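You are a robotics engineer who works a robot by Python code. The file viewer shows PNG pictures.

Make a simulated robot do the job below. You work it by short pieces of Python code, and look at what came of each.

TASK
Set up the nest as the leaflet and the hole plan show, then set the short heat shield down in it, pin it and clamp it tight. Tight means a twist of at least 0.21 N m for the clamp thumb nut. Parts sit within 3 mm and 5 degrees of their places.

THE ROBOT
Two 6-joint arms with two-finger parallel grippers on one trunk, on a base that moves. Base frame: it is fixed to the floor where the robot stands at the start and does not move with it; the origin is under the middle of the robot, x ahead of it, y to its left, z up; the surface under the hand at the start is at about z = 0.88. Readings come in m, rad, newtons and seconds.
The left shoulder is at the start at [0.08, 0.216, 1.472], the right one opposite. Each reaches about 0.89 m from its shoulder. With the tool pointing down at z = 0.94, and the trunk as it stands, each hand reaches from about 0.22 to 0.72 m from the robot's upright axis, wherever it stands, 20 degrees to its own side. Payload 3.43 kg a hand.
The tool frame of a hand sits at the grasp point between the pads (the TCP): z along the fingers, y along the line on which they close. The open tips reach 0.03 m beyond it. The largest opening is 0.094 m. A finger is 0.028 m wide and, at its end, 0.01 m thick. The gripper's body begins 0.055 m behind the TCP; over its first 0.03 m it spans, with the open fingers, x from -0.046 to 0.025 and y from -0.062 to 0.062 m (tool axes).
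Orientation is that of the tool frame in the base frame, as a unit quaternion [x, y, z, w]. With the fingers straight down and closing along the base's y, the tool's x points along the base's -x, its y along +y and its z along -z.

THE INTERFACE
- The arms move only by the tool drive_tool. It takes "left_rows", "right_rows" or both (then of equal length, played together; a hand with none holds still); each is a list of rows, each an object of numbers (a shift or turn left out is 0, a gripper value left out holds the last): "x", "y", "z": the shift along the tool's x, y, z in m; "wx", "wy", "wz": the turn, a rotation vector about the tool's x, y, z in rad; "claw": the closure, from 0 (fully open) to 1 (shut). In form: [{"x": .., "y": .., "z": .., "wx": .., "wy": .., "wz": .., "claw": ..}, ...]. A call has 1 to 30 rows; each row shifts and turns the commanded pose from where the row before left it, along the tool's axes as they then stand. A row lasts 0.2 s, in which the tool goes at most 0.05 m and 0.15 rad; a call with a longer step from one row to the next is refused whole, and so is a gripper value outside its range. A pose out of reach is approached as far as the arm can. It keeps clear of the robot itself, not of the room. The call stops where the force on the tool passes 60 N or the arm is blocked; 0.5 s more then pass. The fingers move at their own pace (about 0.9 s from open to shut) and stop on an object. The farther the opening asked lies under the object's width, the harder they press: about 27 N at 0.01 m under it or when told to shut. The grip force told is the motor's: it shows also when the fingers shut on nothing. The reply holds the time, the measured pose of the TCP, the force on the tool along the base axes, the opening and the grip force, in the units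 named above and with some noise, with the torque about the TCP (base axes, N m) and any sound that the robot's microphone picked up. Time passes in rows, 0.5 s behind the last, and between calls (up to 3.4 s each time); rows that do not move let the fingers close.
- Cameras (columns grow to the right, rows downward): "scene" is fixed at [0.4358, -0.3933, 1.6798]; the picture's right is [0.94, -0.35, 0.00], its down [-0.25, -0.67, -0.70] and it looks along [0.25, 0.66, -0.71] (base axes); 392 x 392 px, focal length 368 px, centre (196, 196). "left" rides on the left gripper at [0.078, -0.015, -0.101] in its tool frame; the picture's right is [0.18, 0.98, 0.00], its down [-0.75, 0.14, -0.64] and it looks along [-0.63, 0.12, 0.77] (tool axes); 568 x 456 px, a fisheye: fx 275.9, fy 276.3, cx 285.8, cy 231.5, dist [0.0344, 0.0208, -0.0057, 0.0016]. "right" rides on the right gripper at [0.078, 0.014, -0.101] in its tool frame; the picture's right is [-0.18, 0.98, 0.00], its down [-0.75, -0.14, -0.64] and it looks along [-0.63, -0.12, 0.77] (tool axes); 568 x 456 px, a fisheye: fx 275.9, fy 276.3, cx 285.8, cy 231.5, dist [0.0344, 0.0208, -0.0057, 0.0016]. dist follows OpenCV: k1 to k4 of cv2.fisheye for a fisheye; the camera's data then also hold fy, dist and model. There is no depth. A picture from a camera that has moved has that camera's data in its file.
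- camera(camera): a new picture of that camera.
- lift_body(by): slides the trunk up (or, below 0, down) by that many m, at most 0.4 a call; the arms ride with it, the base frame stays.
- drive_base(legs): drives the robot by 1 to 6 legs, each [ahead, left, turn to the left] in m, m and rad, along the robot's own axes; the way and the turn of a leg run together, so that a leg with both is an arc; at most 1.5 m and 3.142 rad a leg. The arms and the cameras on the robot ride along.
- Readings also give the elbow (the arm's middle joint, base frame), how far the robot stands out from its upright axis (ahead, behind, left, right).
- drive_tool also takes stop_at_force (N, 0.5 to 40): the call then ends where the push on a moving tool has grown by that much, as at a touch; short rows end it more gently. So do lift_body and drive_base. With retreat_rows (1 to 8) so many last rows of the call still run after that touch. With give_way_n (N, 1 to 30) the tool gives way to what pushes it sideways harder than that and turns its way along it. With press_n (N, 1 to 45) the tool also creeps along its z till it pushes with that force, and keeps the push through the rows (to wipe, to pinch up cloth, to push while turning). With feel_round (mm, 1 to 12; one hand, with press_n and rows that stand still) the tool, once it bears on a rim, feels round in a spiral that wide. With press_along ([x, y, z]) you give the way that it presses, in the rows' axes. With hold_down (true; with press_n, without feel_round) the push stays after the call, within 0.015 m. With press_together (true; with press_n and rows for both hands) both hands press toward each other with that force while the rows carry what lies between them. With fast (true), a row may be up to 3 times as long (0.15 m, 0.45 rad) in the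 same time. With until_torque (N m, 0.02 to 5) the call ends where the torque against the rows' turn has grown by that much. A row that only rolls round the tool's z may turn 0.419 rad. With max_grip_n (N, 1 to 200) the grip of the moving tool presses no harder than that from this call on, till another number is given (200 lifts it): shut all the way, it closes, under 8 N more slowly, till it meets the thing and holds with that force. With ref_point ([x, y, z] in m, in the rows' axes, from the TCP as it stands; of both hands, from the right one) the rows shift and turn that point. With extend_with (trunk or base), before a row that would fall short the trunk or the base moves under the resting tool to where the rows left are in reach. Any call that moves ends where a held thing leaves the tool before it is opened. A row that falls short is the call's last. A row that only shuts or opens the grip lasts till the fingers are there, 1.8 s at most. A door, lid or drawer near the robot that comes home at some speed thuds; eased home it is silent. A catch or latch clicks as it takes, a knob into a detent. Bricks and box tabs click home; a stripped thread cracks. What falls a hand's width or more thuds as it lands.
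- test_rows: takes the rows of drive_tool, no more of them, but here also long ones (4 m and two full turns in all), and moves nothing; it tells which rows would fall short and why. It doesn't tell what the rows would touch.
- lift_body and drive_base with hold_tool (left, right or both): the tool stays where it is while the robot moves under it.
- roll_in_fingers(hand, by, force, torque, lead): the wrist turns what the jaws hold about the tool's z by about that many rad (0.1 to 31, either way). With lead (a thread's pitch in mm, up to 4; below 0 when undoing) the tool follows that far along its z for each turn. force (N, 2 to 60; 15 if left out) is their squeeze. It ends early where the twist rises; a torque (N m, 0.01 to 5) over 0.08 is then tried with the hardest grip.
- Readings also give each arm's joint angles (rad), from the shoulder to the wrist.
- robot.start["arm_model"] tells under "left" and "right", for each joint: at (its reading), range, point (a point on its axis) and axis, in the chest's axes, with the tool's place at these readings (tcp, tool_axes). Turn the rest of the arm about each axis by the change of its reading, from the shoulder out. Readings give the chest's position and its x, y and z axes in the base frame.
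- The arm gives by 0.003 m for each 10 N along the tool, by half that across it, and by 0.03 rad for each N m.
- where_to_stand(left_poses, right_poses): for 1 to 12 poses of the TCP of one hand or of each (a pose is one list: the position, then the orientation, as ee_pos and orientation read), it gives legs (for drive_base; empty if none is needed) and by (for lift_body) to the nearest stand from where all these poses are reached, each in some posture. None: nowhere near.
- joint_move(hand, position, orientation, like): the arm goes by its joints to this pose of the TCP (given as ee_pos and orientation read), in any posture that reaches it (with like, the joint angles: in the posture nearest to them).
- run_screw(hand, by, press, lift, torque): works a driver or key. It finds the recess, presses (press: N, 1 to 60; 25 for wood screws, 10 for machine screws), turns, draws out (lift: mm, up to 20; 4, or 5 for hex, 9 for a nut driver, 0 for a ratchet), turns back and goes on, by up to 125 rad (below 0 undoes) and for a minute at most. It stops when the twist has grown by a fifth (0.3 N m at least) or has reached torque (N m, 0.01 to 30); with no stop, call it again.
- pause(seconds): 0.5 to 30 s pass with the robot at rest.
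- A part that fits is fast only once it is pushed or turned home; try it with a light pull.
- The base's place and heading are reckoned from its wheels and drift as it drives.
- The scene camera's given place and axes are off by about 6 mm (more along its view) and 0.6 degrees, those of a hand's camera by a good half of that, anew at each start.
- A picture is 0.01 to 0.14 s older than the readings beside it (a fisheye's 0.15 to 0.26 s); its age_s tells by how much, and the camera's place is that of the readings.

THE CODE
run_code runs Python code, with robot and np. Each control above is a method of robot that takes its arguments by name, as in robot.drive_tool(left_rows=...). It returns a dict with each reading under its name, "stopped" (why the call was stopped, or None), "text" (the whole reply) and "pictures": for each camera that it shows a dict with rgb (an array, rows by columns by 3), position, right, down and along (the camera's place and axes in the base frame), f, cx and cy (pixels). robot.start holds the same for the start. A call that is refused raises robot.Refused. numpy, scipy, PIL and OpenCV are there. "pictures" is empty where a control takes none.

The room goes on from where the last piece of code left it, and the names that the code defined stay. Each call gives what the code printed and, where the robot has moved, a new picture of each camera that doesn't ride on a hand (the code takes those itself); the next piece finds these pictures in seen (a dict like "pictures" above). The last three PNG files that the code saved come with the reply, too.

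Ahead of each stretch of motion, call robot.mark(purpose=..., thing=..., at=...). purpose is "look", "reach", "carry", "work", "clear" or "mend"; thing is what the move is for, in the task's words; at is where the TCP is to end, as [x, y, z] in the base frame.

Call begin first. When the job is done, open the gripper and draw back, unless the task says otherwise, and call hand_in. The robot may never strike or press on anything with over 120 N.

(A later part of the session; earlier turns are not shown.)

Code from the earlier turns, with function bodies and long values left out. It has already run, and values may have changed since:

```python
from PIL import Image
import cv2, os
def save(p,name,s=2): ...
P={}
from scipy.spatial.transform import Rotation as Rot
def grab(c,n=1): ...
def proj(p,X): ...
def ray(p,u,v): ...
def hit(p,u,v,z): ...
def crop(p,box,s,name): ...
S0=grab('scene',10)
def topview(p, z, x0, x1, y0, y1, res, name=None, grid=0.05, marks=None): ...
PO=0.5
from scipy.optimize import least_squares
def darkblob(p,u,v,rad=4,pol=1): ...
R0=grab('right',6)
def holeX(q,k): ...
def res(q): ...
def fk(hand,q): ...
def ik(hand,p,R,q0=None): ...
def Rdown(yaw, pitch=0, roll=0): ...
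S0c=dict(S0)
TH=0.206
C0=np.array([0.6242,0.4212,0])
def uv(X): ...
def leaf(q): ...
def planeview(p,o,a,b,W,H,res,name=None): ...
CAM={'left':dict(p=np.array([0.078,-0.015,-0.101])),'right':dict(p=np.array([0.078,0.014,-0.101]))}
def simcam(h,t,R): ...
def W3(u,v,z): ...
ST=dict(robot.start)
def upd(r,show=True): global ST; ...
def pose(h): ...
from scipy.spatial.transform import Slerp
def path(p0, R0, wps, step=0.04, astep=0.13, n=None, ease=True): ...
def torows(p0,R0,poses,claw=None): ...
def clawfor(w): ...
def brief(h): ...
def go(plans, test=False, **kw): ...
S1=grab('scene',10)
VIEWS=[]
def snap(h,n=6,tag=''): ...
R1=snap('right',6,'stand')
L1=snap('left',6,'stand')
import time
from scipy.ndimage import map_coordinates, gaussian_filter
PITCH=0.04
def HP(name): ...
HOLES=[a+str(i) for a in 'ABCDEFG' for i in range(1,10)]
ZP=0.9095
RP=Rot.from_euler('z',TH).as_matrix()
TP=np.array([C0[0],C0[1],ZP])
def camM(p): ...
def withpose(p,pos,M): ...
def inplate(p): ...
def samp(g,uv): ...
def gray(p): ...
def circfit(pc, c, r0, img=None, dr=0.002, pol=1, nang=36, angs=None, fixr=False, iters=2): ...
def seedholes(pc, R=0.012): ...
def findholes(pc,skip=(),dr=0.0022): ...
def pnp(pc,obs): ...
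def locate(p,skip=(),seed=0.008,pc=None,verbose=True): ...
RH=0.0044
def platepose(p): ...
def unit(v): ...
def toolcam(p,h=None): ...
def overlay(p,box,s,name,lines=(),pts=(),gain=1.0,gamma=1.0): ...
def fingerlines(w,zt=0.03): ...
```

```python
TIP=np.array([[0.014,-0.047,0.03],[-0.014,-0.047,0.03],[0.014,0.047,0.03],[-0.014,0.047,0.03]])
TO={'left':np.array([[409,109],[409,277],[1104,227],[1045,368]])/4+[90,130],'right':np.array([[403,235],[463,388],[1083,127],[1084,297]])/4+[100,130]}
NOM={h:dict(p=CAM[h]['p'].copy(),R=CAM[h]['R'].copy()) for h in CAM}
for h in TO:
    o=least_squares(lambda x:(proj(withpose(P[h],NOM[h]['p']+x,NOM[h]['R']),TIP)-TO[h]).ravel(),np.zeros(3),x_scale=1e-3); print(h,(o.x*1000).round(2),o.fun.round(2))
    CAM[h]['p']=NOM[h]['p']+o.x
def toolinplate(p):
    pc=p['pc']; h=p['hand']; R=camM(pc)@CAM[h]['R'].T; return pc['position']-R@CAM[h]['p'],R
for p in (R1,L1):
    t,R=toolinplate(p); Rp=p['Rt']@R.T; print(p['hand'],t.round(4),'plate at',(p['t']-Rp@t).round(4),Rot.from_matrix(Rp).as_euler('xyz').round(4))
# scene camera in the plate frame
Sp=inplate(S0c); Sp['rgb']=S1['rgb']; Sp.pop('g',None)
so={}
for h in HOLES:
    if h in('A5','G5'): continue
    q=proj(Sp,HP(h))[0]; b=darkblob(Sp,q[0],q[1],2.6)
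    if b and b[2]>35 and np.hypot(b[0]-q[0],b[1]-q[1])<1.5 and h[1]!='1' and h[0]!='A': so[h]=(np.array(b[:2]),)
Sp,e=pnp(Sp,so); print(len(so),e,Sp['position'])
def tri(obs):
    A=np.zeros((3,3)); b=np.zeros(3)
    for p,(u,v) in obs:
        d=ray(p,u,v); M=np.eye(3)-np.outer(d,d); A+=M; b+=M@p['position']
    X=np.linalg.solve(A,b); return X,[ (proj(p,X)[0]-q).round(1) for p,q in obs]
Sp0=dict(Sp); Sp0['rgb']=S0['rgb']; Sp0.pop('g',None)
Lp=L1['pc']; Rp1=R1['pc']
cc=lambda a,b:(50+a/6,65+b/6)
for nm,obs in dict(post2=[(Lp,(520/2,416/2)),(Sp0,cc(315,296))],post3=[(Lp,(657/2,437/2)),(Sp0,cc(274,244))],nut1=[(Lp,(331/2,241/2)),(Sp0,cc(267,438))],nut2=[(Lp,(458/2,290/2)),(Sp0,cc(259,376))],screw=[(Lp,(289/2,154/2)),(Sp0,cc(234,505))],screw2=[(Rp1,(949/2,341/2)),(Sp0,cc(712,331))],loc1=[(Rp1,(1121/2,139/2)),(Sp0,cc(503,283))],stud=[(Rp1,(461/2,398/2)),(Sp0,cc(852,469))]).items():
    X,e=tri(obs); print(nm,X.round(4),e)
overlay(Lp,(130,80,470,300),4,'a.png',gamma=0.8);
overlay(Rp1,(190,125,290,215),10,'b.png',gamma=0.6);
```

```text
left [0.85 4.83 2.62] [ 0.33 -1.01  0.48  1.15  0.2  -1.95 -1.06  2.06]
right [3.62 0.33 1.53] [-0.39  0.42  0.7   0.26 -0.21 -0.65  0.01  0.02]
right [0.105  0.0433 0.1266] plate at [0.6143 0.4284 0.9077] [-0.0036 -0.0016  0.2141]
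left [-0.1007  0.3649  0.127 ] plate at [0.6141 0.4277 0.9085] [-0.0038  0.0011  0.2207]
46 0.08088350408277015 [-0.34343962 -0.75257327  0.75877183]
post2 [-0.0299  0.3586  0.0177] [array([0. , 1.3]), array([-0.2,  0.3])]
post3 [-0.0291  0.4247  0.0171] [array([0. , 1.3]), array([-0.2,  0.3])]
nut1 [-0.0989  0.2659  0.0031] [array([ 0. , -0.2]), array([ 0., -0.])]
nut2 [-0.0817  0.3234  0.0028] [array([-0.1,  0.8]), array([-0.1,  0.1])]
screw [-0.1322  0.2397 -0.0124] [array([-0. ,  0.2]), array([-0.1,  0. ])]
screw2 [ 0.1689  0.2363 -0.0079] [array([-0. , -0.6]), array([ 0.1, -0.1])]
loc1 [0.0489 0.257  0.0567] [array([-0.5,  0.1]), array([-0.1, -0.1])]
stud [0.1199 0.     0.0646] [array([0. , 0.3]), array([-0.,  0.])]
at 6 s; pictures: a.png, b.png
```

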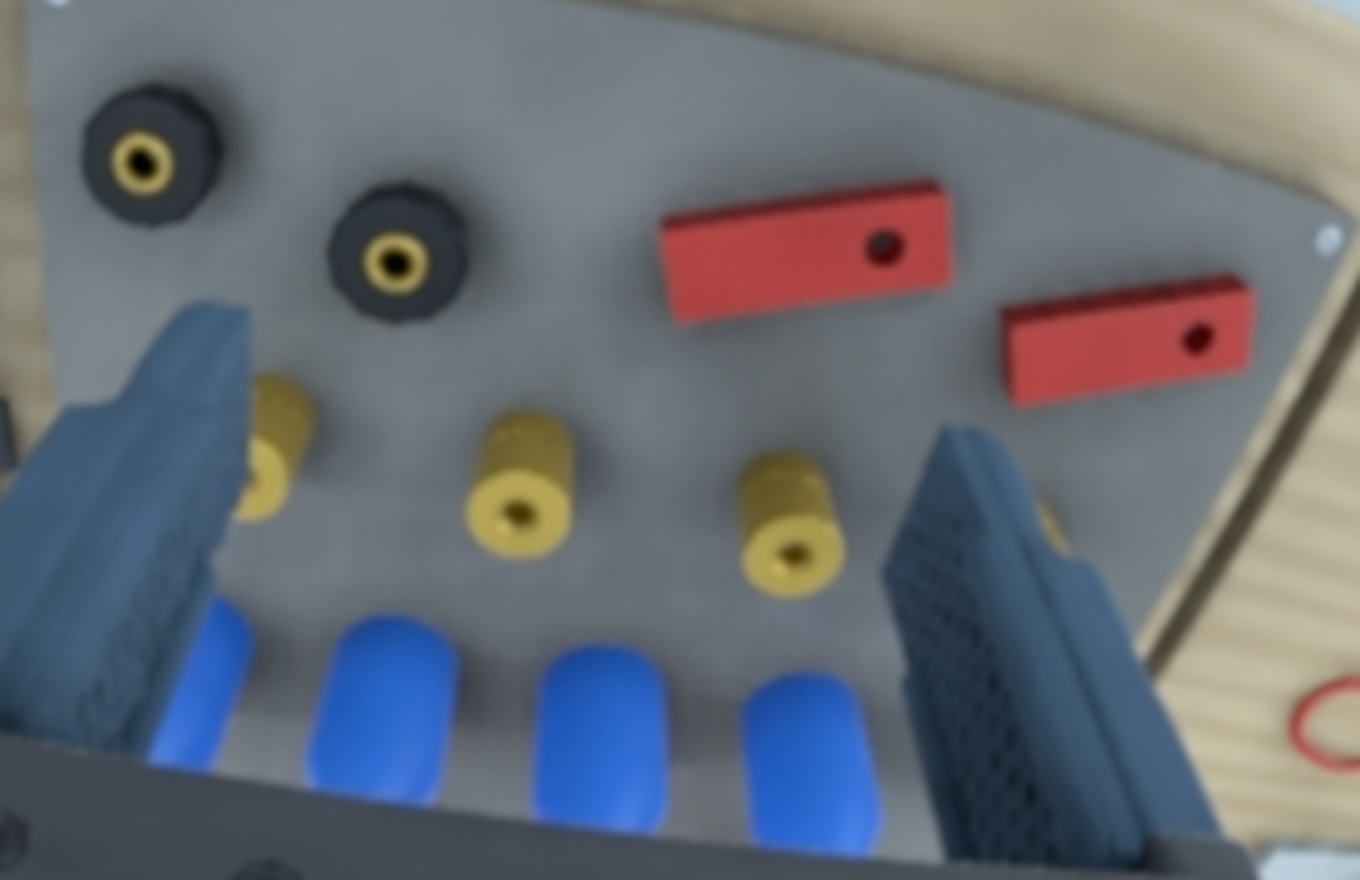

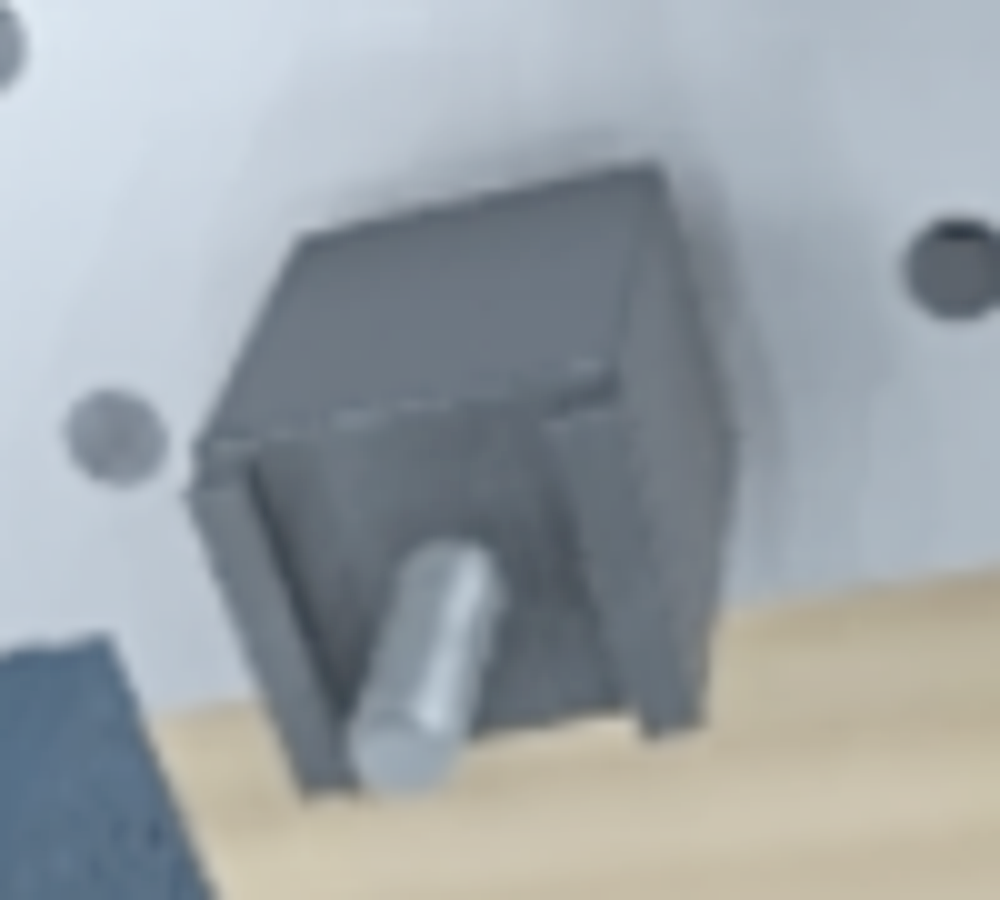

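```python
TP=np.array([0.6142,0.428,0.908]); RP=Rot.from_euler('z',0.215).as_matrix()
def toB(x): return (TP+RP@np.array(x,float))
def readpose(h):
    p,R=pose(h); return RP.T@(p-TP),RP.T@R
EST={h:readpose(h) for h in ('left','right')}
EST['left']=(toolinplate(L1)[0],EST['left'][1])
def rv(R,yaw=0): return Rot.from_matrix(R@Rdown(yaw).T).as_rotvec()
def brief(h):
    p,R=readpose(h); F=RP.T@np.array(ST[h+'_contact_force']); T=RP.T@np.array(ST[h+'_wrist_torque'])
    print(h,'read',(p*1000).round(1),'rot',rv(R).round(3),'| -est',((p-EST[h][0])*1000).round(1),'F',F.round(1),'T',T.round(2),'w',ST[h+'_grip_width'],'g',ST[h+'_grasp_force'],'chest',ST['chest position'][2],'t',ST['clock'],'stop',ST['stopped'])
def extra(r):
    e=[l for l in r['text'].split('\n') if not l.startswith(('left_','right_','clock','trunk travel','robot x','stands out','chest ')) and 'joints allow' not in l]
    if e: print(e)
def go(plans,test=False,**kw):
    st={h:EST[h] for h in plans}
    mk=lambda h,n=None:path(*st[h],plans[h]['wps'],plans[h].get('step',0.04),plans[h].get('astep',0.13),n)
    ps={h:mk(h) for h in plans}; n=max(len(v) for v in ps.values()); ps={h:(v if len(v)==n else mk(h,n)) for h,v in ps.items()}
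    args={h+'_rows':torows(*st[h],ps[h],plans[h].get('claw')) for h in plans}
    t=robot.test_rows(**args)['text'] if test else None
    if test: print(n,t); return
    r=upd(robot.drive_tool(**args,**kw),False); extra(r)
    for h in plans:
        EST[h]=ps[h][-1]; brief(h)
        if r['stopped']: EST[h]=readpose(h)
    return r
def mark(purpose,thing,at): robot.mark(purpose=purpose,thing=thing,at=[round(float(x),4) for x in toB(at)])
def estcam(p):
    t,R=EST[p['hand']]; h=p['hand']; return withpose(p,t+R@CAM[h]['p'],R@CAM[h]['R'])
def look(h,tag='',n=6,skip=(),seed=0.005,use=True):
    p=snap(h,n,tag); p['est']=EST[h]; p['read']=readpose(h)
    pc=locate(p,skip,seed,estcam(p),False)
    if pc is None: p['pc']=None; return p
    t,R=toolinplate(p)
    print(tag,len(pc['obs']),'holes; tool',(t*1000).round(2),'rot',rv(R).round(4),'| -est',((t-EST[h][0])*1000).round(2),Rot.from_matrix(R@EST[h][1].T).as_rotvec().round(4),'| -read',((t-p['read'][0])*1000).round(1),Rot.from_matrix(R@p['read'][1].T).as_rotvec().round(4))
    return p
for p in (R1,L1): p['read']=(RP.T@(p['t']-TP),RP.T@p['Rt'])
D0=Rdown(0)
pl={'right':dict(wps=[([0.09,0.05,0.17],Rdown(0.05,0.42)),([0.0,-0.17,0.125],D0)]),'left':dict(wps=[([-0.031,0.2925,0.08],D0)],claw=clawfor(0.05))}
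go(pl,test=True)
mark('reach','rest post',[-0.031,0.2925,0.08])
go(pl)
R3=look('right','wait'); L2=look('left','over post1')
save(R3,'a.png'); save(L2,'b.png')
```

```text
14 every row is in reach
right read [   3.  -171.3  125.6] rot [-0.005 -0.006  0.003] | -est [ 3.  -1.3  0.6] F [-0.8 -0.8  0.4] T [-0.   -0.01  0.05] w 0.0939 g 0.0 chest 1.507 t 9.6 stop None
left read [-33.  290.5  81. ] rot [-0.002 -0.002  0.001] | -est [-2. -2.  1.] F [0.4 0.4 0. ] T [ 0.02 -0.01  0.02] w 0.0497 g 0.0 chest 1.507 t 9.6 stop None
wait 37 holes; tool [   1.51 -169.74  126.21] rot [ 0.0006 -0.0045  0.0028] | -est [1.51 0.26 1.21] [ 0.0006 -0.0045  0.0028] | -read [-1.5  1.5  0.6] [ 0.0052  0.0011 -0.0006]
over post1 21 holes; tool [-31.38 291.36  80.49] rot [ 0.0019 -0.0006 -0.0039] | -est [-0.38 -1.14  0.49] [ 0.0019 -0.0006 -0.0039] | -read [ 1.6  0.8 -0.5] [ 0.0041  0.0012 -0.0053]
at 10 s; pictures: scene, a.png, b.png
```

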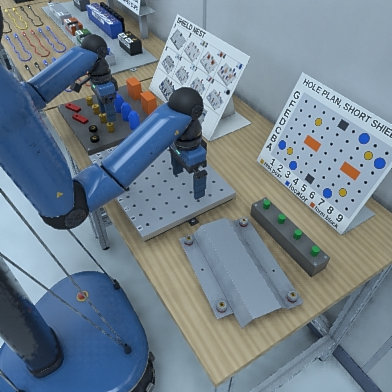

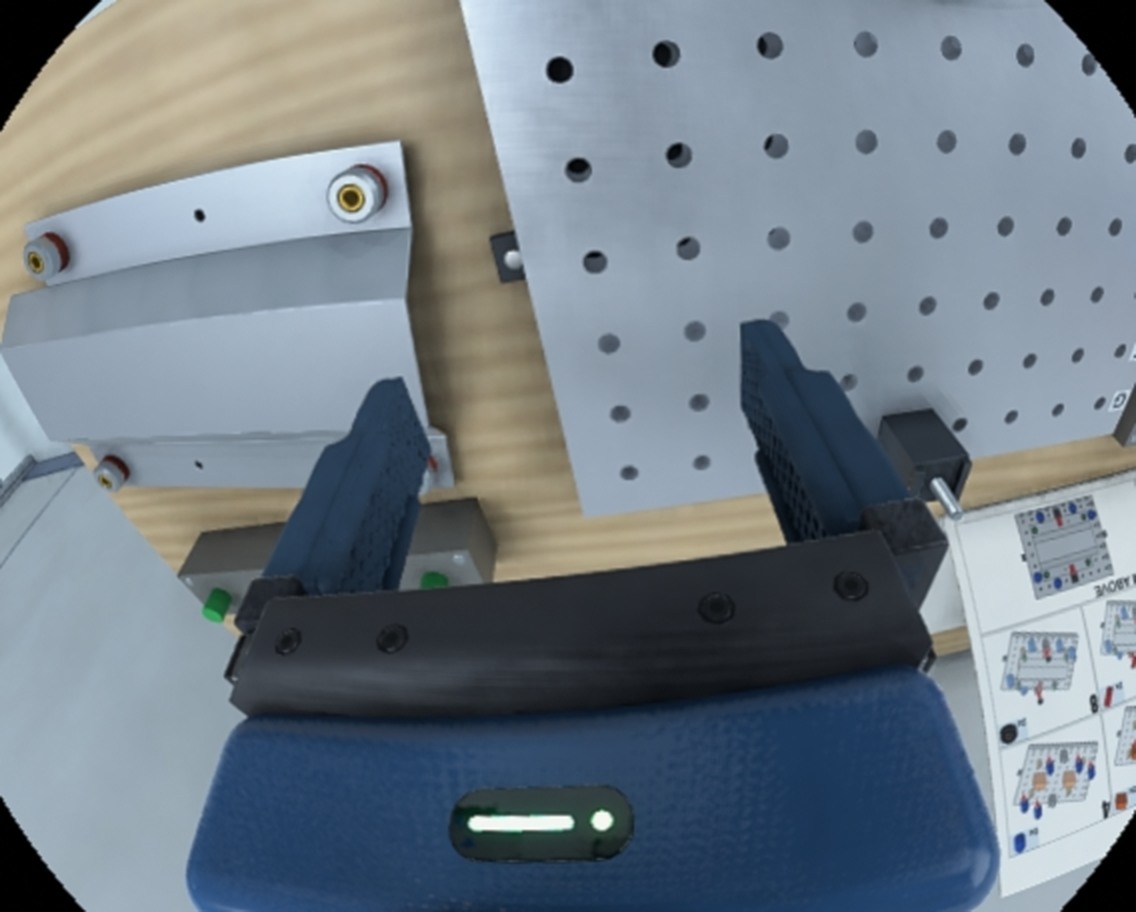

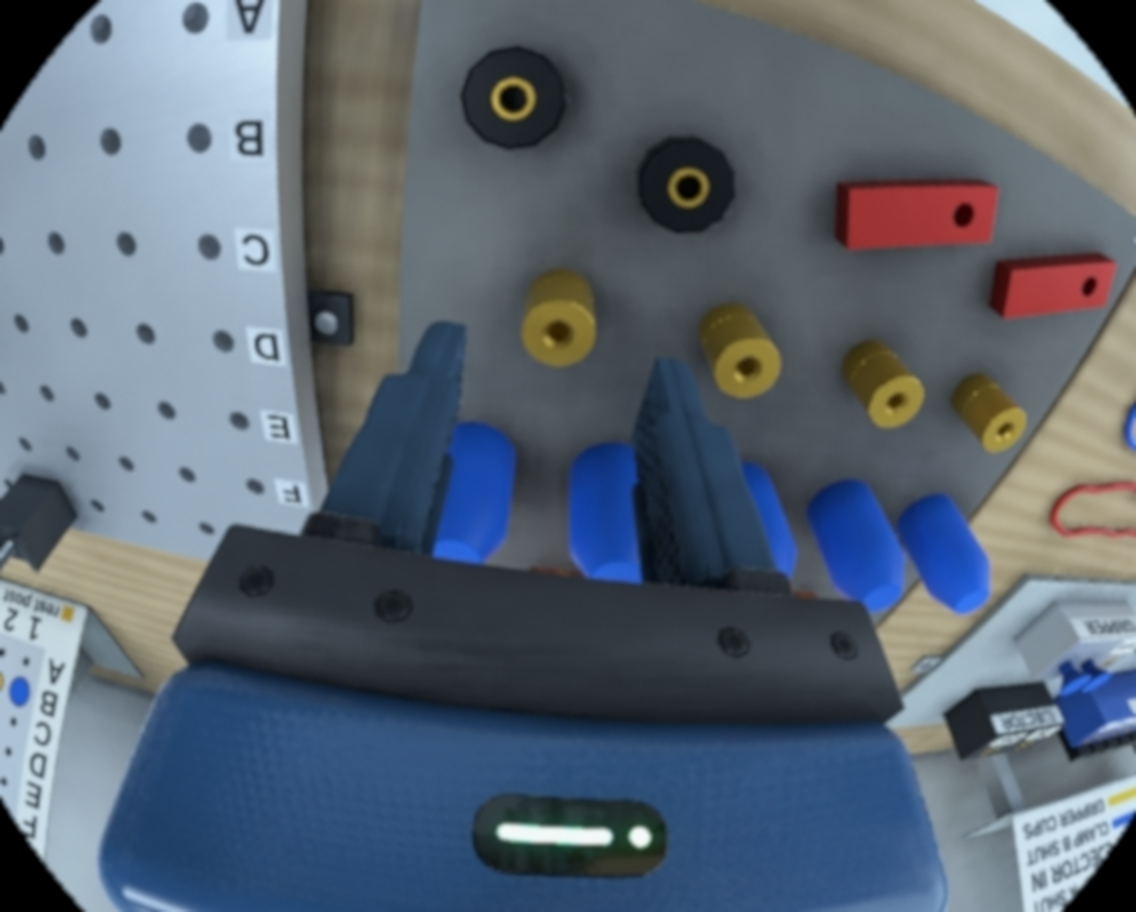

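```python
def chan(p,kind):
    a=p['rgb'].astype(float)
    return dict(gold=(a[...,0]+a[...,1])/2-0.6*a[...,2],blue=a[...,2]-a[...,0],red=a[...,0]-a[...,1],green=a[...,1]-a[...,0],gray=a.mean(2),orange=a[...,0]-a[...,2],G=a[...,1],R=a[...,0])[kind]
def tricirc(views,c,r,kind,pol,dr=0.003):
    c=np.array(c,float)
    for it in range(3):
        obs=[];rs=[]
        for pc in views:
            f=circfit(pc,c,r,chan(pc,kind),dr=dr,pol=pol,iters=3)
            obs.append((pc,proj(pc,f[0])[0])); rs.append((round(f[1]*1000,2),round(f[2],2)))
        if len(views)>1: c,e=tri(obs)
        else: c=f[0]; e=None
    return c,rs,e
Lp,Lq=L1['pc'],L2['pc']
for nm,c in dict(post2=[-0.031,0.3586,0.02],post3=[-0.031,0.4247,0.02]).items():
    c,rs,e=tricirc([Lp,Lq],c,0.011,'gold',-1); print(nm,c.round(4),rs,e)
for nm,c in dict(post1=[-0.031,0.2925,0.02],post4=[-0.031,0.491,0.02]).items():
    c,rs,e=tricirc([Lq],c,0.011,'gold',-1); print(nm,c.round(4),rs,e)
for nm,c in dict(nut1=[-0.0989,0.2659,0.004],nut2=[-0.0817,0.3234,0.004]).items():
    c,rs,e=tricirc([Lp,Lq],c,0.0065,'gold',-1,0.002); print(nm,c.round(4),rs,e)
def cyl(c,r,z0,z1):
    an=np.linspace(0,2*np.pi,25); return [np.stack([c[0]+r*np.cos(an),c[1]+r*np.sin(an),0*an+z],1) for z in (z0,z1)]
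overlay(Lq,(220,10,530,240),5,'a.png',sum([cyl([-0.031,v],0.011,-0.01,0.02) for v in (0.2925,0.3586,0.4247,0.491)],[]),gamma=0.8)
overlay(R3['pc'],(0,55,260,315),5,'b.png');
```

```text
post2 [-0.0304  0.3583  0.0181] [(np.float64(12.1), 0.24), (np.float64(11.96), 0.24)] [array([0. , 0.2]), array([-0.1, -0.2])]
post3 [-0.0304  0.4242  0.0183] [(np.float64(12.01), 0.31), (np.float64(12.09), 0.18)] [array([0. , 0.1]), array([-0. , -0.1])]
post1 [-0.0312  0.2922  0.02  ] [(np.float64(11.83), 0.26)] None
post4 [-0.0311  0.4881  0.02  ] [(np.float64(11.94), 0.23)] None
nut1 [-0.0988  0.2666  0.0047] [(np.float64(6.78), 0.12), (np.float64(6.4), 0.04)] [array([0., 0.]), array([-0., -0.])]
nut2 [-0.0823  0.3237  0.0047] [(np.float64(6.77), 0.1), (np.float64(6.48), 0.04)] [array([0., 0.]), array([-0., -0.])]
at 10 s; pictures: a.png, b.png
```

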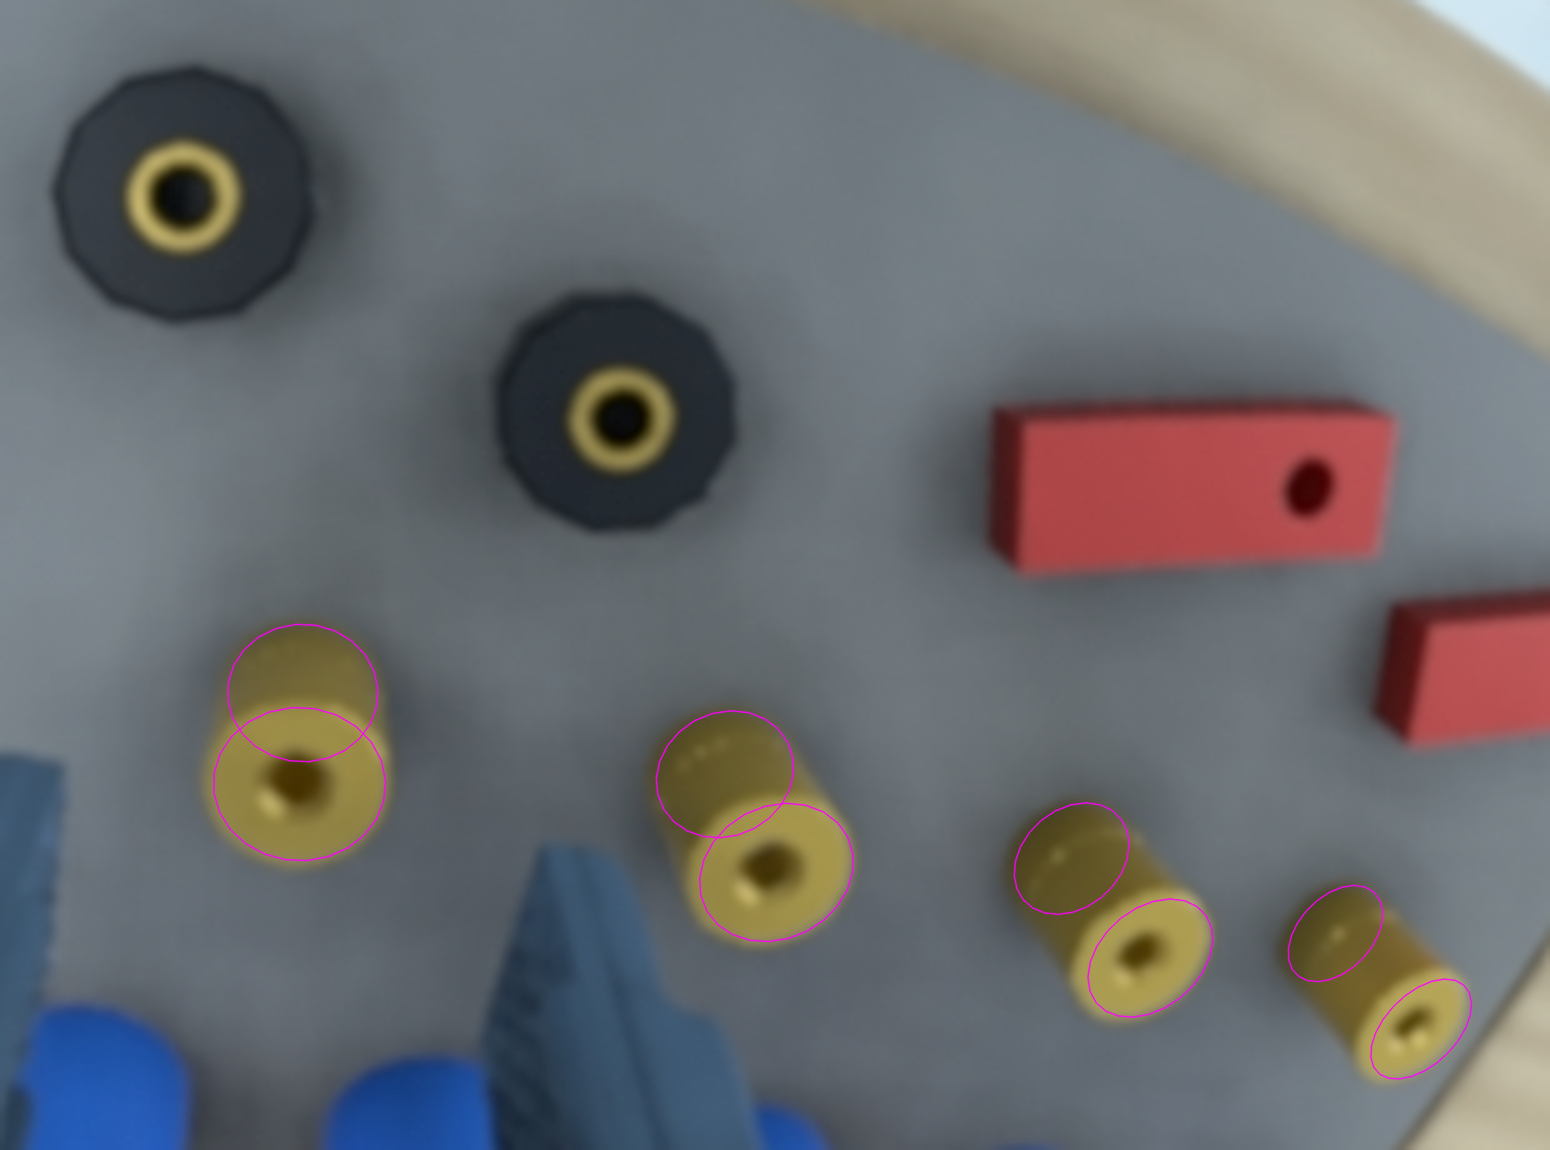

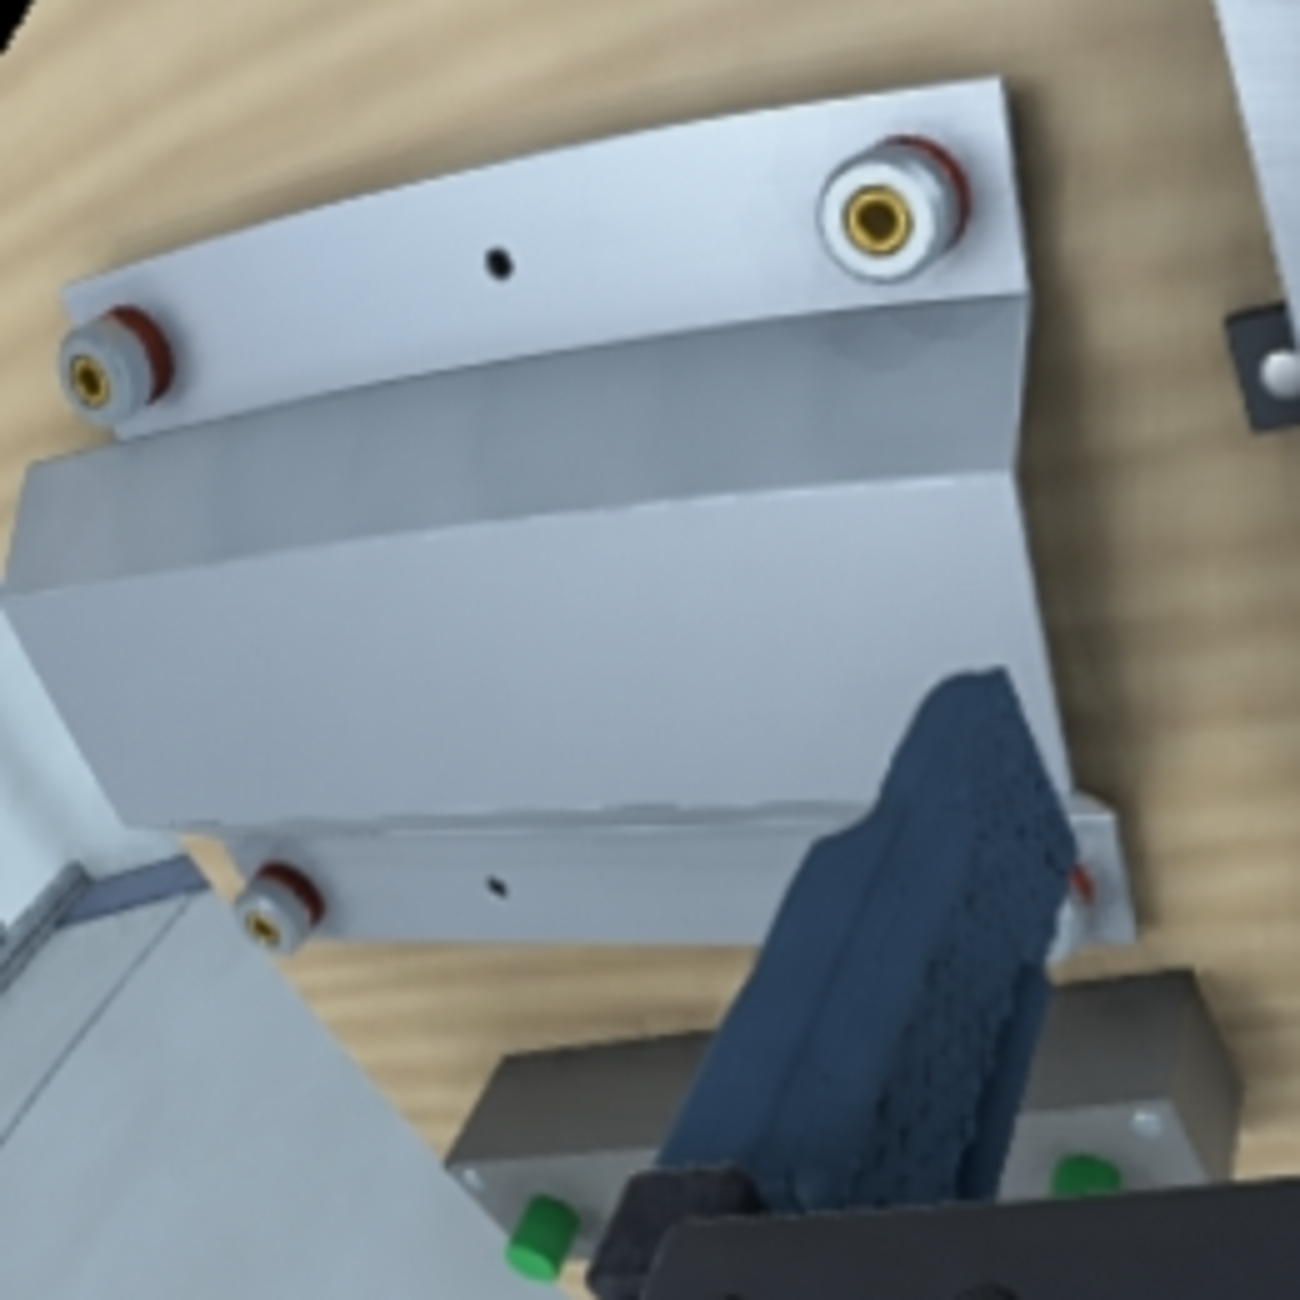

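```python
def recal(h,verbose=True):
    vs=[p for p in VIEWS if p['hand']==h and p.get('pc') is not None and 'read' in p and len(p['pc']['obs'])>=12]
    Rm=Rot.from_matrix([p['read'][1].T@camM(p['pc']) for p in vs]).mean().as_matrix()
    o=least_squares(lambda x:(proj(withpose(P[h],NOM[h]['p']+x,Rm),TIP)-TO[h]).ravel(),np.zeros(3),x_scale=1e-3)
    CAM[h]['R']=Rm; CAM[h]['p']=NOM[h]['p']+o.x
    if verbose: print(h,len(vs),Rot.from_matrix(Rm@NOM[h]['R'].T).as_rotvec().round(4),(o.x*1000).round(2),o.fun.round(2))
recal('left'); recal('right')
EST['left']=toolinplate(L2); EST['right']=toolinplate(R3); print(EST['left'][0],rv(EST['left'][1]))
c,rs,e=tricirc([Lq],[-0.0305,0.2923,0.0182],0.012,'gold',-1); print(c,rs)
POSTS=[c,np.array([-0.0304,0.3583,0.0182]),np.array([-0.0304,0.4242,0.0182]),np.array([-0.0304,0.490,0.0182])]
def grip(h,w,**kw):
    r=upd(robot.drive_tool(**{h+'_rows':[dict(claw=clawfor(w))]},**kw),False); extra(r); brief(h); return r
g=np.array([c[0],c[1],0.027])
mark('reach','rest post',g)
go({'left':dict(wps=[(g,D0)],step=0.02,claw=clawfor(0.04))})
L3=look('left','at post1')
print('post in tool',EST['left'][1].T@(c-toolinplate(L3)[0]))
save(L3,'a.png')
```

```text
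left 2 [-0.004   0.      0.0055] [0.89 4.74 2.65] [ 0.12 -0.45  0.56  1.7   0.18 -2.57 -0.82  1.53]
right 2 [-0.0044  0.0013 -0.0001] [ 3.48 -0.31  1.31] [-0.35  0.58  0.73  0.47 -0.24 -0.82 -0.01 -0.16]
[-0.03139852  0.2914921   0.08048001] [-0.00202944 -0.00061151  0.00161845]
[-0.03033194  0.29229961  0.0182    ] [(np.float64(11.97), 0.26)]
left read [-31.1 290.1  27.1] rot [-0.002  0.     0.001] | -est [-0.8 -2.2  0.1] F [ 0.8  0.1 -0.4] T [-0.01  0.   -0.03] w 0.0401 g 0.1 chest 1.507 t 10.8 stop None
at post1 12 holes; tool [-29.87 292.75  29.95] rot [-0.0044 -0.0002  0.0022] | -est [0.46 0.45 2.95] [-0.0044 -0.0002  0.0022] | -read [1.2 2.6 2.8] [-0.0025 -0.0004  0.0007]
post in tool [ 0.00045764 -0.00045108  0.01174985]
at 11 s; pictures: scene, a.png
```

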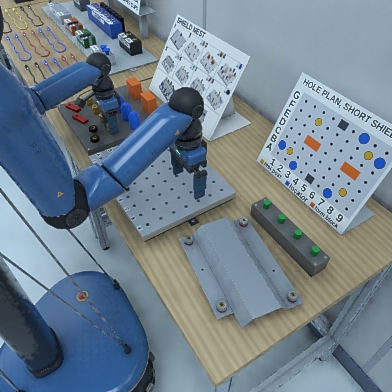

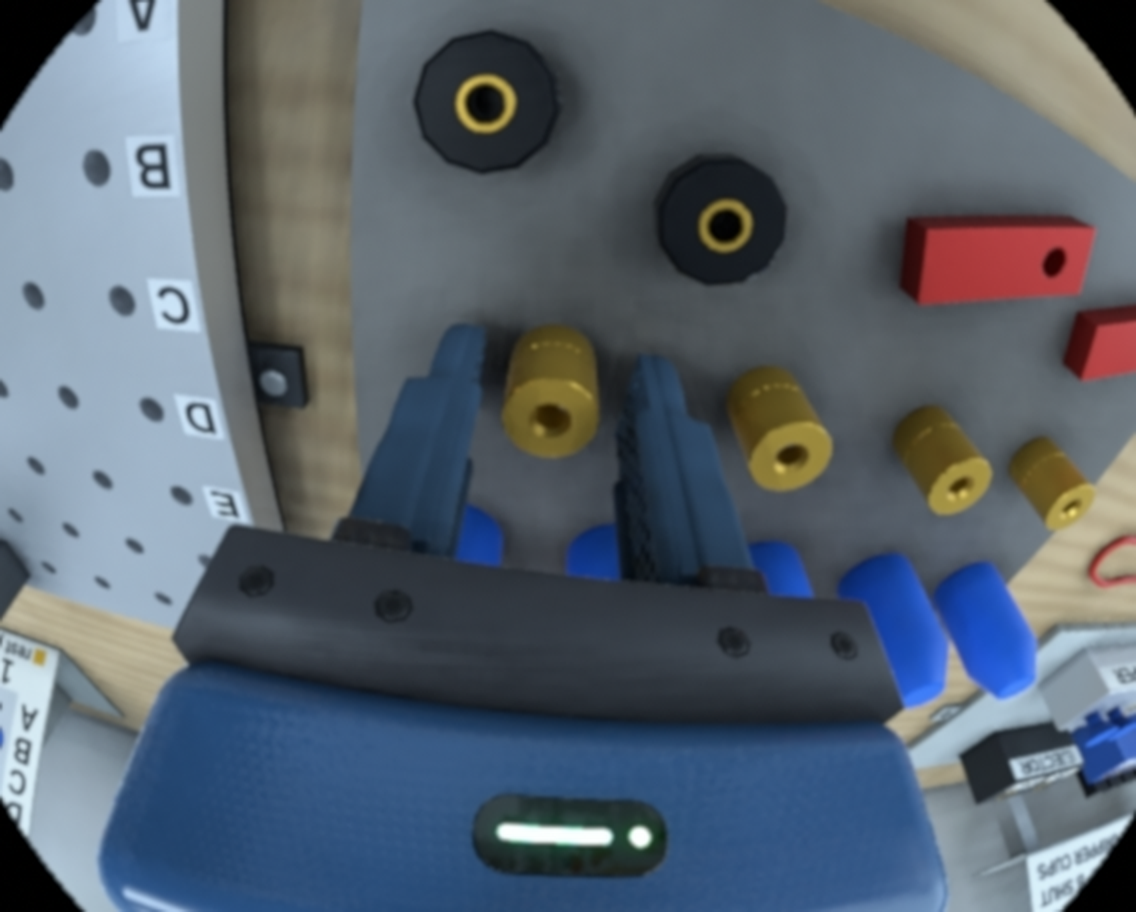

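```python
L3b=look('left','at post1 again')
print(L3['age_s'],L3b['age_s'],L3['position'],L3b['position'])
print(np.abs(L3['rgb'].astype(float)-L3b['rgb']).mean())
for nm,c,r in (('nut1',[-0.0988,0.2666,0.0047],0.0064),('nut2',[-0.0823,0.3237,0.0047],0.0064),('p2',POSTS[1],0.012),('p3',POSTS[2],0.012),('p1',POSTS[0],0.012)):
    print(nm,tricirc([L3b['pc']],c,r,'gold',-1,0.002)[:2])
```

```text
at post1 again 12 holes; tool [-29.89 292.75  29.93] rot [-0.0046 -0.0002  0.0022] | -est [0.44 0.45 2.93] [-0.0046 -0.0002  0.0022] | -read [1.2 2.6 2.8] [-0.0026 -0.0004  0.0008]
0.227 0.227 [0.4485 0.6752 1.0347] [0.4485 0.6752 1.0347]
3.81556811630014
nut1 (array([-0.09878496,  0.2664472 ,  0.0047    ]), [(np.float64(6.22), 0.05)])
nut2 (array([-0.08244967,  0.3234134 ,  0.0047    ]), [(np.float64(6.32), 0.04)])
p2 (array([-0.03057363,  0.357913  ,  0.0182    ]), [(np.float64(11.93), 0.2)])
p3 (array([-0.03059827,  0.42371764,  0.0182    ]), [(np.float64(12.03), 0.26)])
p1 (array([-0.03069262,  0.29201093,  0.0182    ]), [(np.float64(11.94), 0.25)])
at 11 s; pictures: none, as the robot has not moved
```

```python
def go(plans,test=False,settle=0,**kw):
    st={h:EST[h] for h in plans}
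    mk=lambda h,n=None:path(*st[h],plans[h]['wps'],plans[h].get('step',0.04),plans[h].get('astep',0.13),n)
    ps={h:mk(h) for h in plans}; n=max(len(v) for v in ps.values()); ps={h:(v if len(v)==n else mk(h,n)) for h,v in ps.items()}
    args={h+'_rows':torows(*st[h],ps[h],plans[h].get('claw'))+[dict(x=0.0) for i in range(settle)] for h in plans}
    if test: print(n,robot.test_rows(**args)['text']); return
    r=upd(robot.drive_tool(**args,**kw),False); extra(r)
    for h in plans:
        EST[h]=ps[h][-1]; brief(h)
        if r['stopped']: EST[h]=readpose(h)
    return r
grip('left',0.0)
g=EST['left'][0]; hv=HP('B2')+[0,0,0.063]
mark('carry','rest post to B2',hv)
go({'left':dict(wps=[(g+[0,0,0.028],D0),(g+[-0.008,-0.03,0.045],D0),(hv+[0.008,0.03,0.008],D0),(hv,D0)],step=0.03)},settle=2)
L4=look('left','over B2'); R4=look('right','sees B2')
save(L4,'a.png'); overlay(R4['pc'],(448,10,568,170),7,'b.png');
```

```text
left read [-30.5 291.   28.3] rot [-0.002  0.     0.001] | -est [-0.2 -1.3  1.3] F [ 0.8 -0.8  1.1] T [-0.    0.03 -0.02] w 0.0238 g 27.2 chest 1.5071 t 11.6 stop None
left read [-81.7 118.9  63.1] rot [-0.002  0.     0.001] | -est [-1.7 -1.1  0.1] F [ 1.1  0.3 -2.1] T [0.   0.   0.04] w 0.0238 g 27.0 chest 1.507 t 14.0 stop None
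over B2 30 holes; tool [-81.8  121.    62.73] rot [-0.0033 -0.0015  0.0021] | -est [-1.8   1.   -0.27] [-0.0033 -0.0015  0.0021] | -read [-0.1  2.1 -0.4] [-0.0013 -0.0017  0.0006]
sees B2 37 holes; tool [   1.72 -169.1   126.15] rot [-0.0048 -0.001   0.0025] | -est [ 0.21  0.46 -0.02] [-0.001   0.0048 -0.0001] | -read [-1.7  2.   1. ] [-0.0026  0.0008 -0.0009]
at 14 s; pictures: scene, a.png, b.png
```

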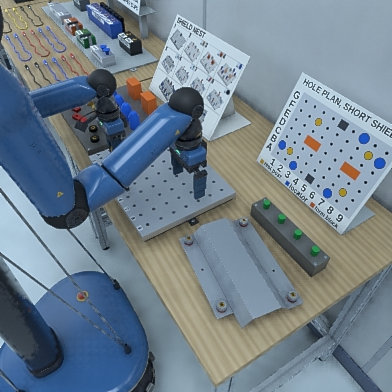

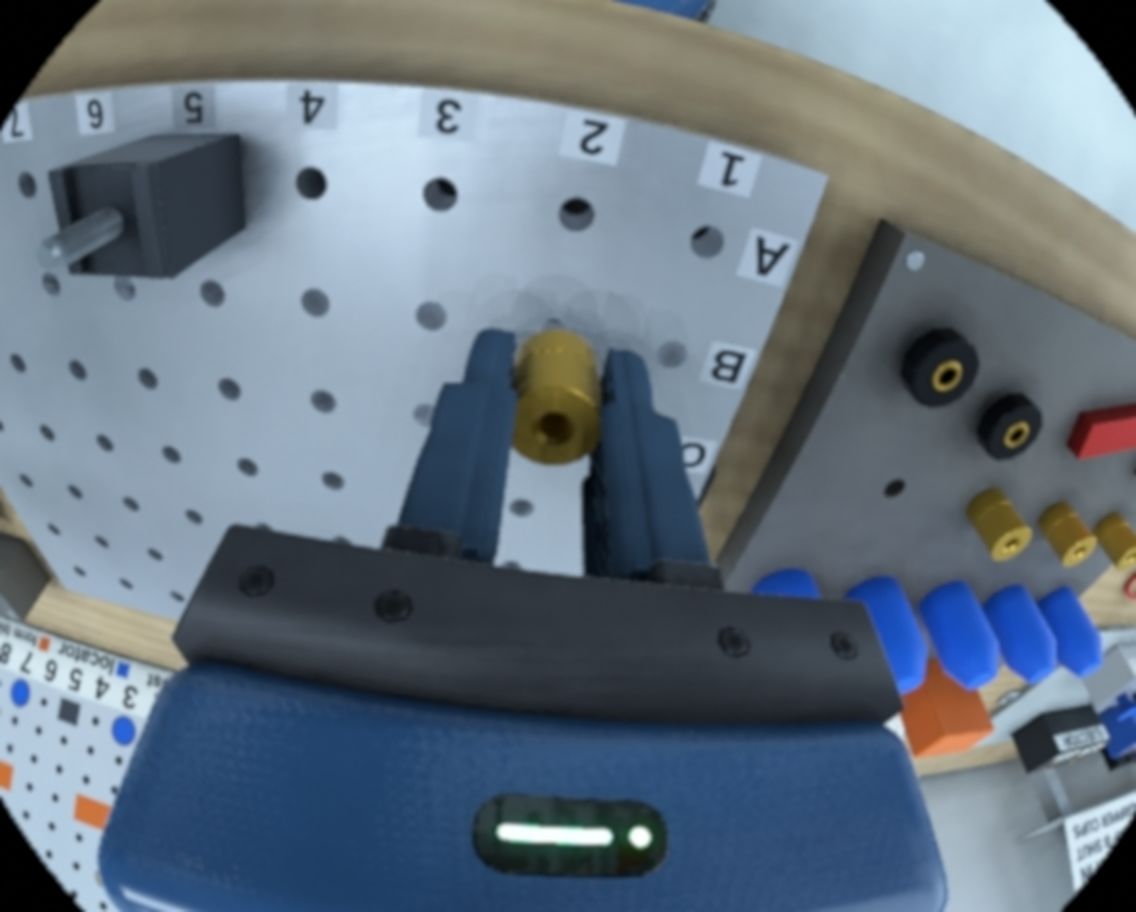

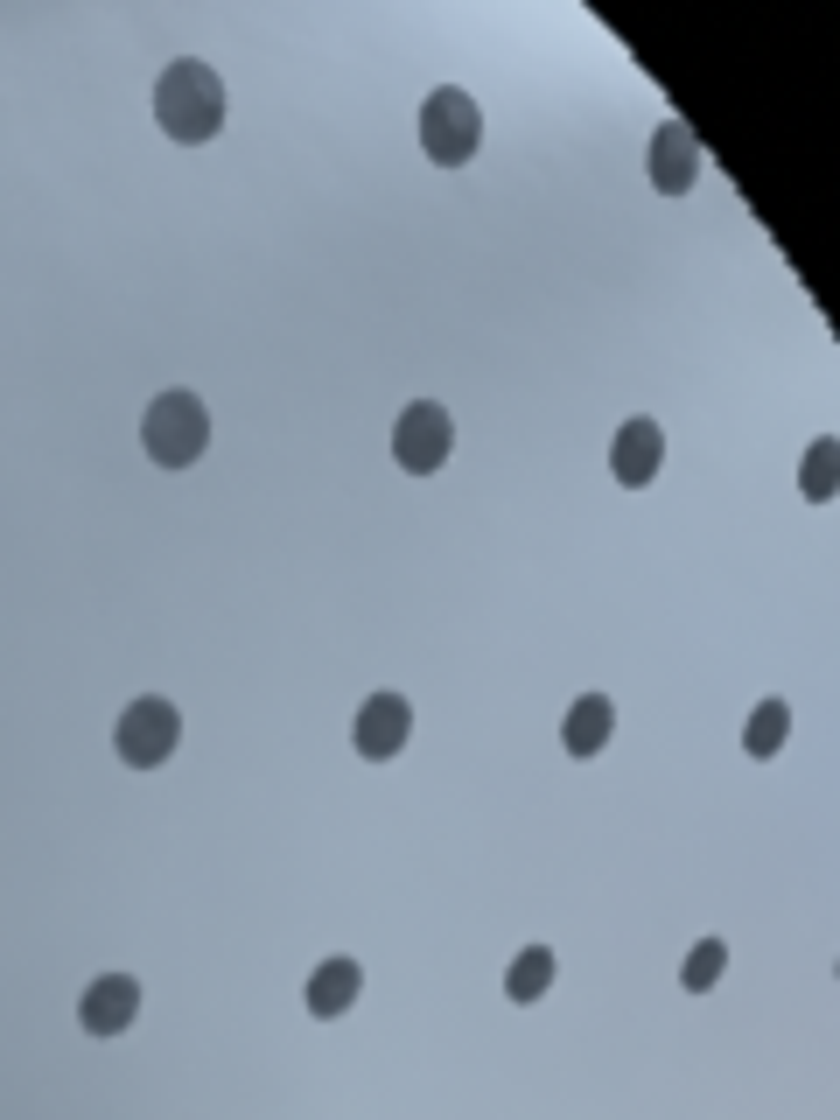

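```python
def heldcyl(p,x,y,r,zs):
    t,R=toolinplate(p); an=np.linspace(0,2*np.pi,37)
    return [t+np.stack([x+r*np.cos(an),y+r*np.sin(an),0*an+z],1)@R.T for z in zs]
t,R=toolinplate(L4)
for kind in ('gold','gray'):
    f=circfit(L4['pc'],t+R@[0,0,0.0088],0.012,chan(L4,kind),dr=0.002,pol=-1,iters=3); print(kind,(R.T@(f[0]-t)*1000).round(2),f[1:])
overlay(L4['pc'],(235,145,320,245),11,'a.png',heldcyl(L4,0.0004,0,0.012,(0.0088,0.0348))+heldcyl(L4,0.0004,0,0.005,(0.05,))+cyl(HP('B2'),0.005,0,0),gamma=0.7);
Sx=grab('scene',8); crop(Sx,(85,105,145,175),14,'b.png')
```

```text
gold [1.55 0.63 8.8 ] (np.float64(0.011293813704215666), 0.6495310097547234, 1.799604302174827)
gray [-0.42 -0.22  8.8 ] (np.float64(0.012233971302022608), 1.042606574631446, 0.34954761301145076)
at 14 s; pictures: a.png, b.png
```

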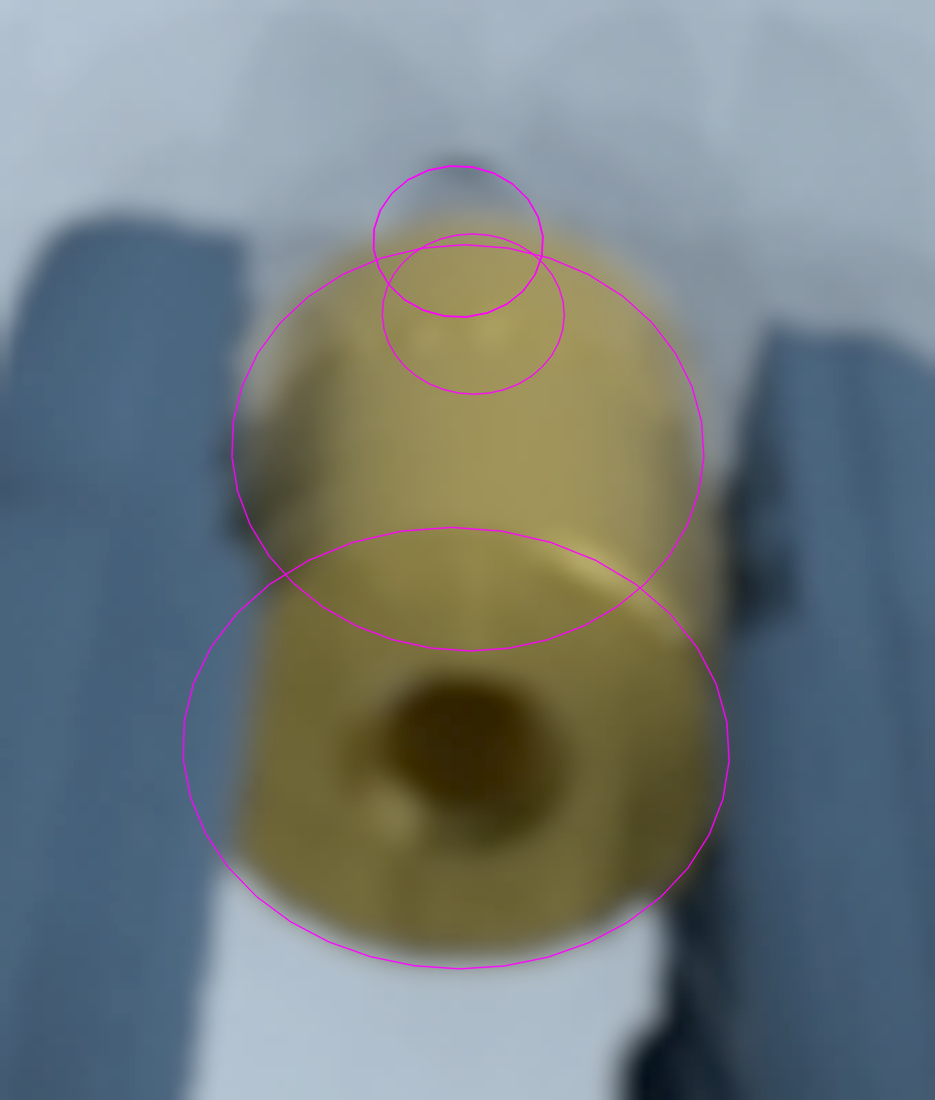

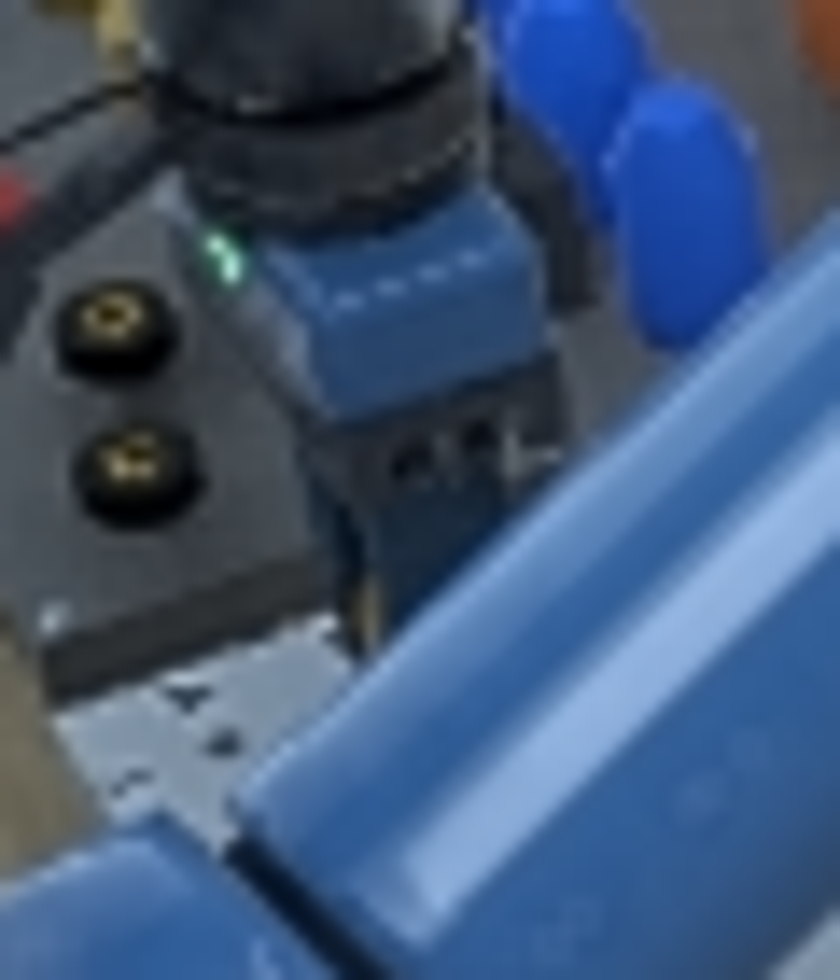

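```python
def lower(h,tg,R,z1,step=0.003,force=12,settle=0,**kw):
    # slant to above tg by height z1, then straight down to tg
    p0,R0=EST[h]; tg=np.array(tg,float); a=np.array([tg[0],tg[1],z1])
    n1=max(1,int(np.ceil(max(np.linalg.norm(a-p0)/0.005,Rot.from_matrix(R@R0.T).magnitude()/0.03)))); sl=Slerp([0,1],Rot.from_matrix([R0,R]))
    ps=[(p0+(a-p0)*(i+1)/n1,sl((i+1)/n1).as_matrix()) for i in range(n1)]
    n2=int(np.ceil((z1-tg[2])/step)); ps+=[(a+(tg-a)*(i+1)/n2,R) for i in range(n2)]
    rows=torows(p0,R0,ps)+[dict(x=0.0) for i in range(settle)]
    r=upd(robot.drive_tool(**{h+'_rows':rows},stop_at_force=force,**kw),False); extra(r)
    EST[h]=ps[-1]; brief(h)
    if r['stopped']: EST[h]=(np.array([tg[0],tg[1],readpose(h)[0][2]]),R)
    return r
EST['left']=toolinplate(L4)
tg=HP('B2')+[0.0006,0,0.0365]
mark('work','rest post into B2',tg)
lower('left',tg,D0,0.059,settle=2)
L5=look('left','in B2'); 
overlay(L5['pc'],(235,145,320,245),11,'a.png',cyl(HP('B2'),0.012,0,0.03),gamma=0.7);
```

```text
left read [-80.2 117.2  39. ] rot [ 0.002 -0.002 -0.005] | -est [-0.8 -2.8  2.5] F [-1.9  0.9  6.3] T [-0.02  0.12 -0.01] w 0.0238 g 27.2 chest 1.5066 t 16.4 stop None
in B2 21 holes; tool [-79.44 119.55  38.57] rot [ 0.0004 -0.004  -0.0035] | -est [-0.04 -0.45  2.07] [ 0.0004 -0.004  -0.0035] | -read [ 0.8  2.3 -0.4] [-0.0014 -0.0018  0.001 ]
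at 16 s; pictures: scene, a.png
```

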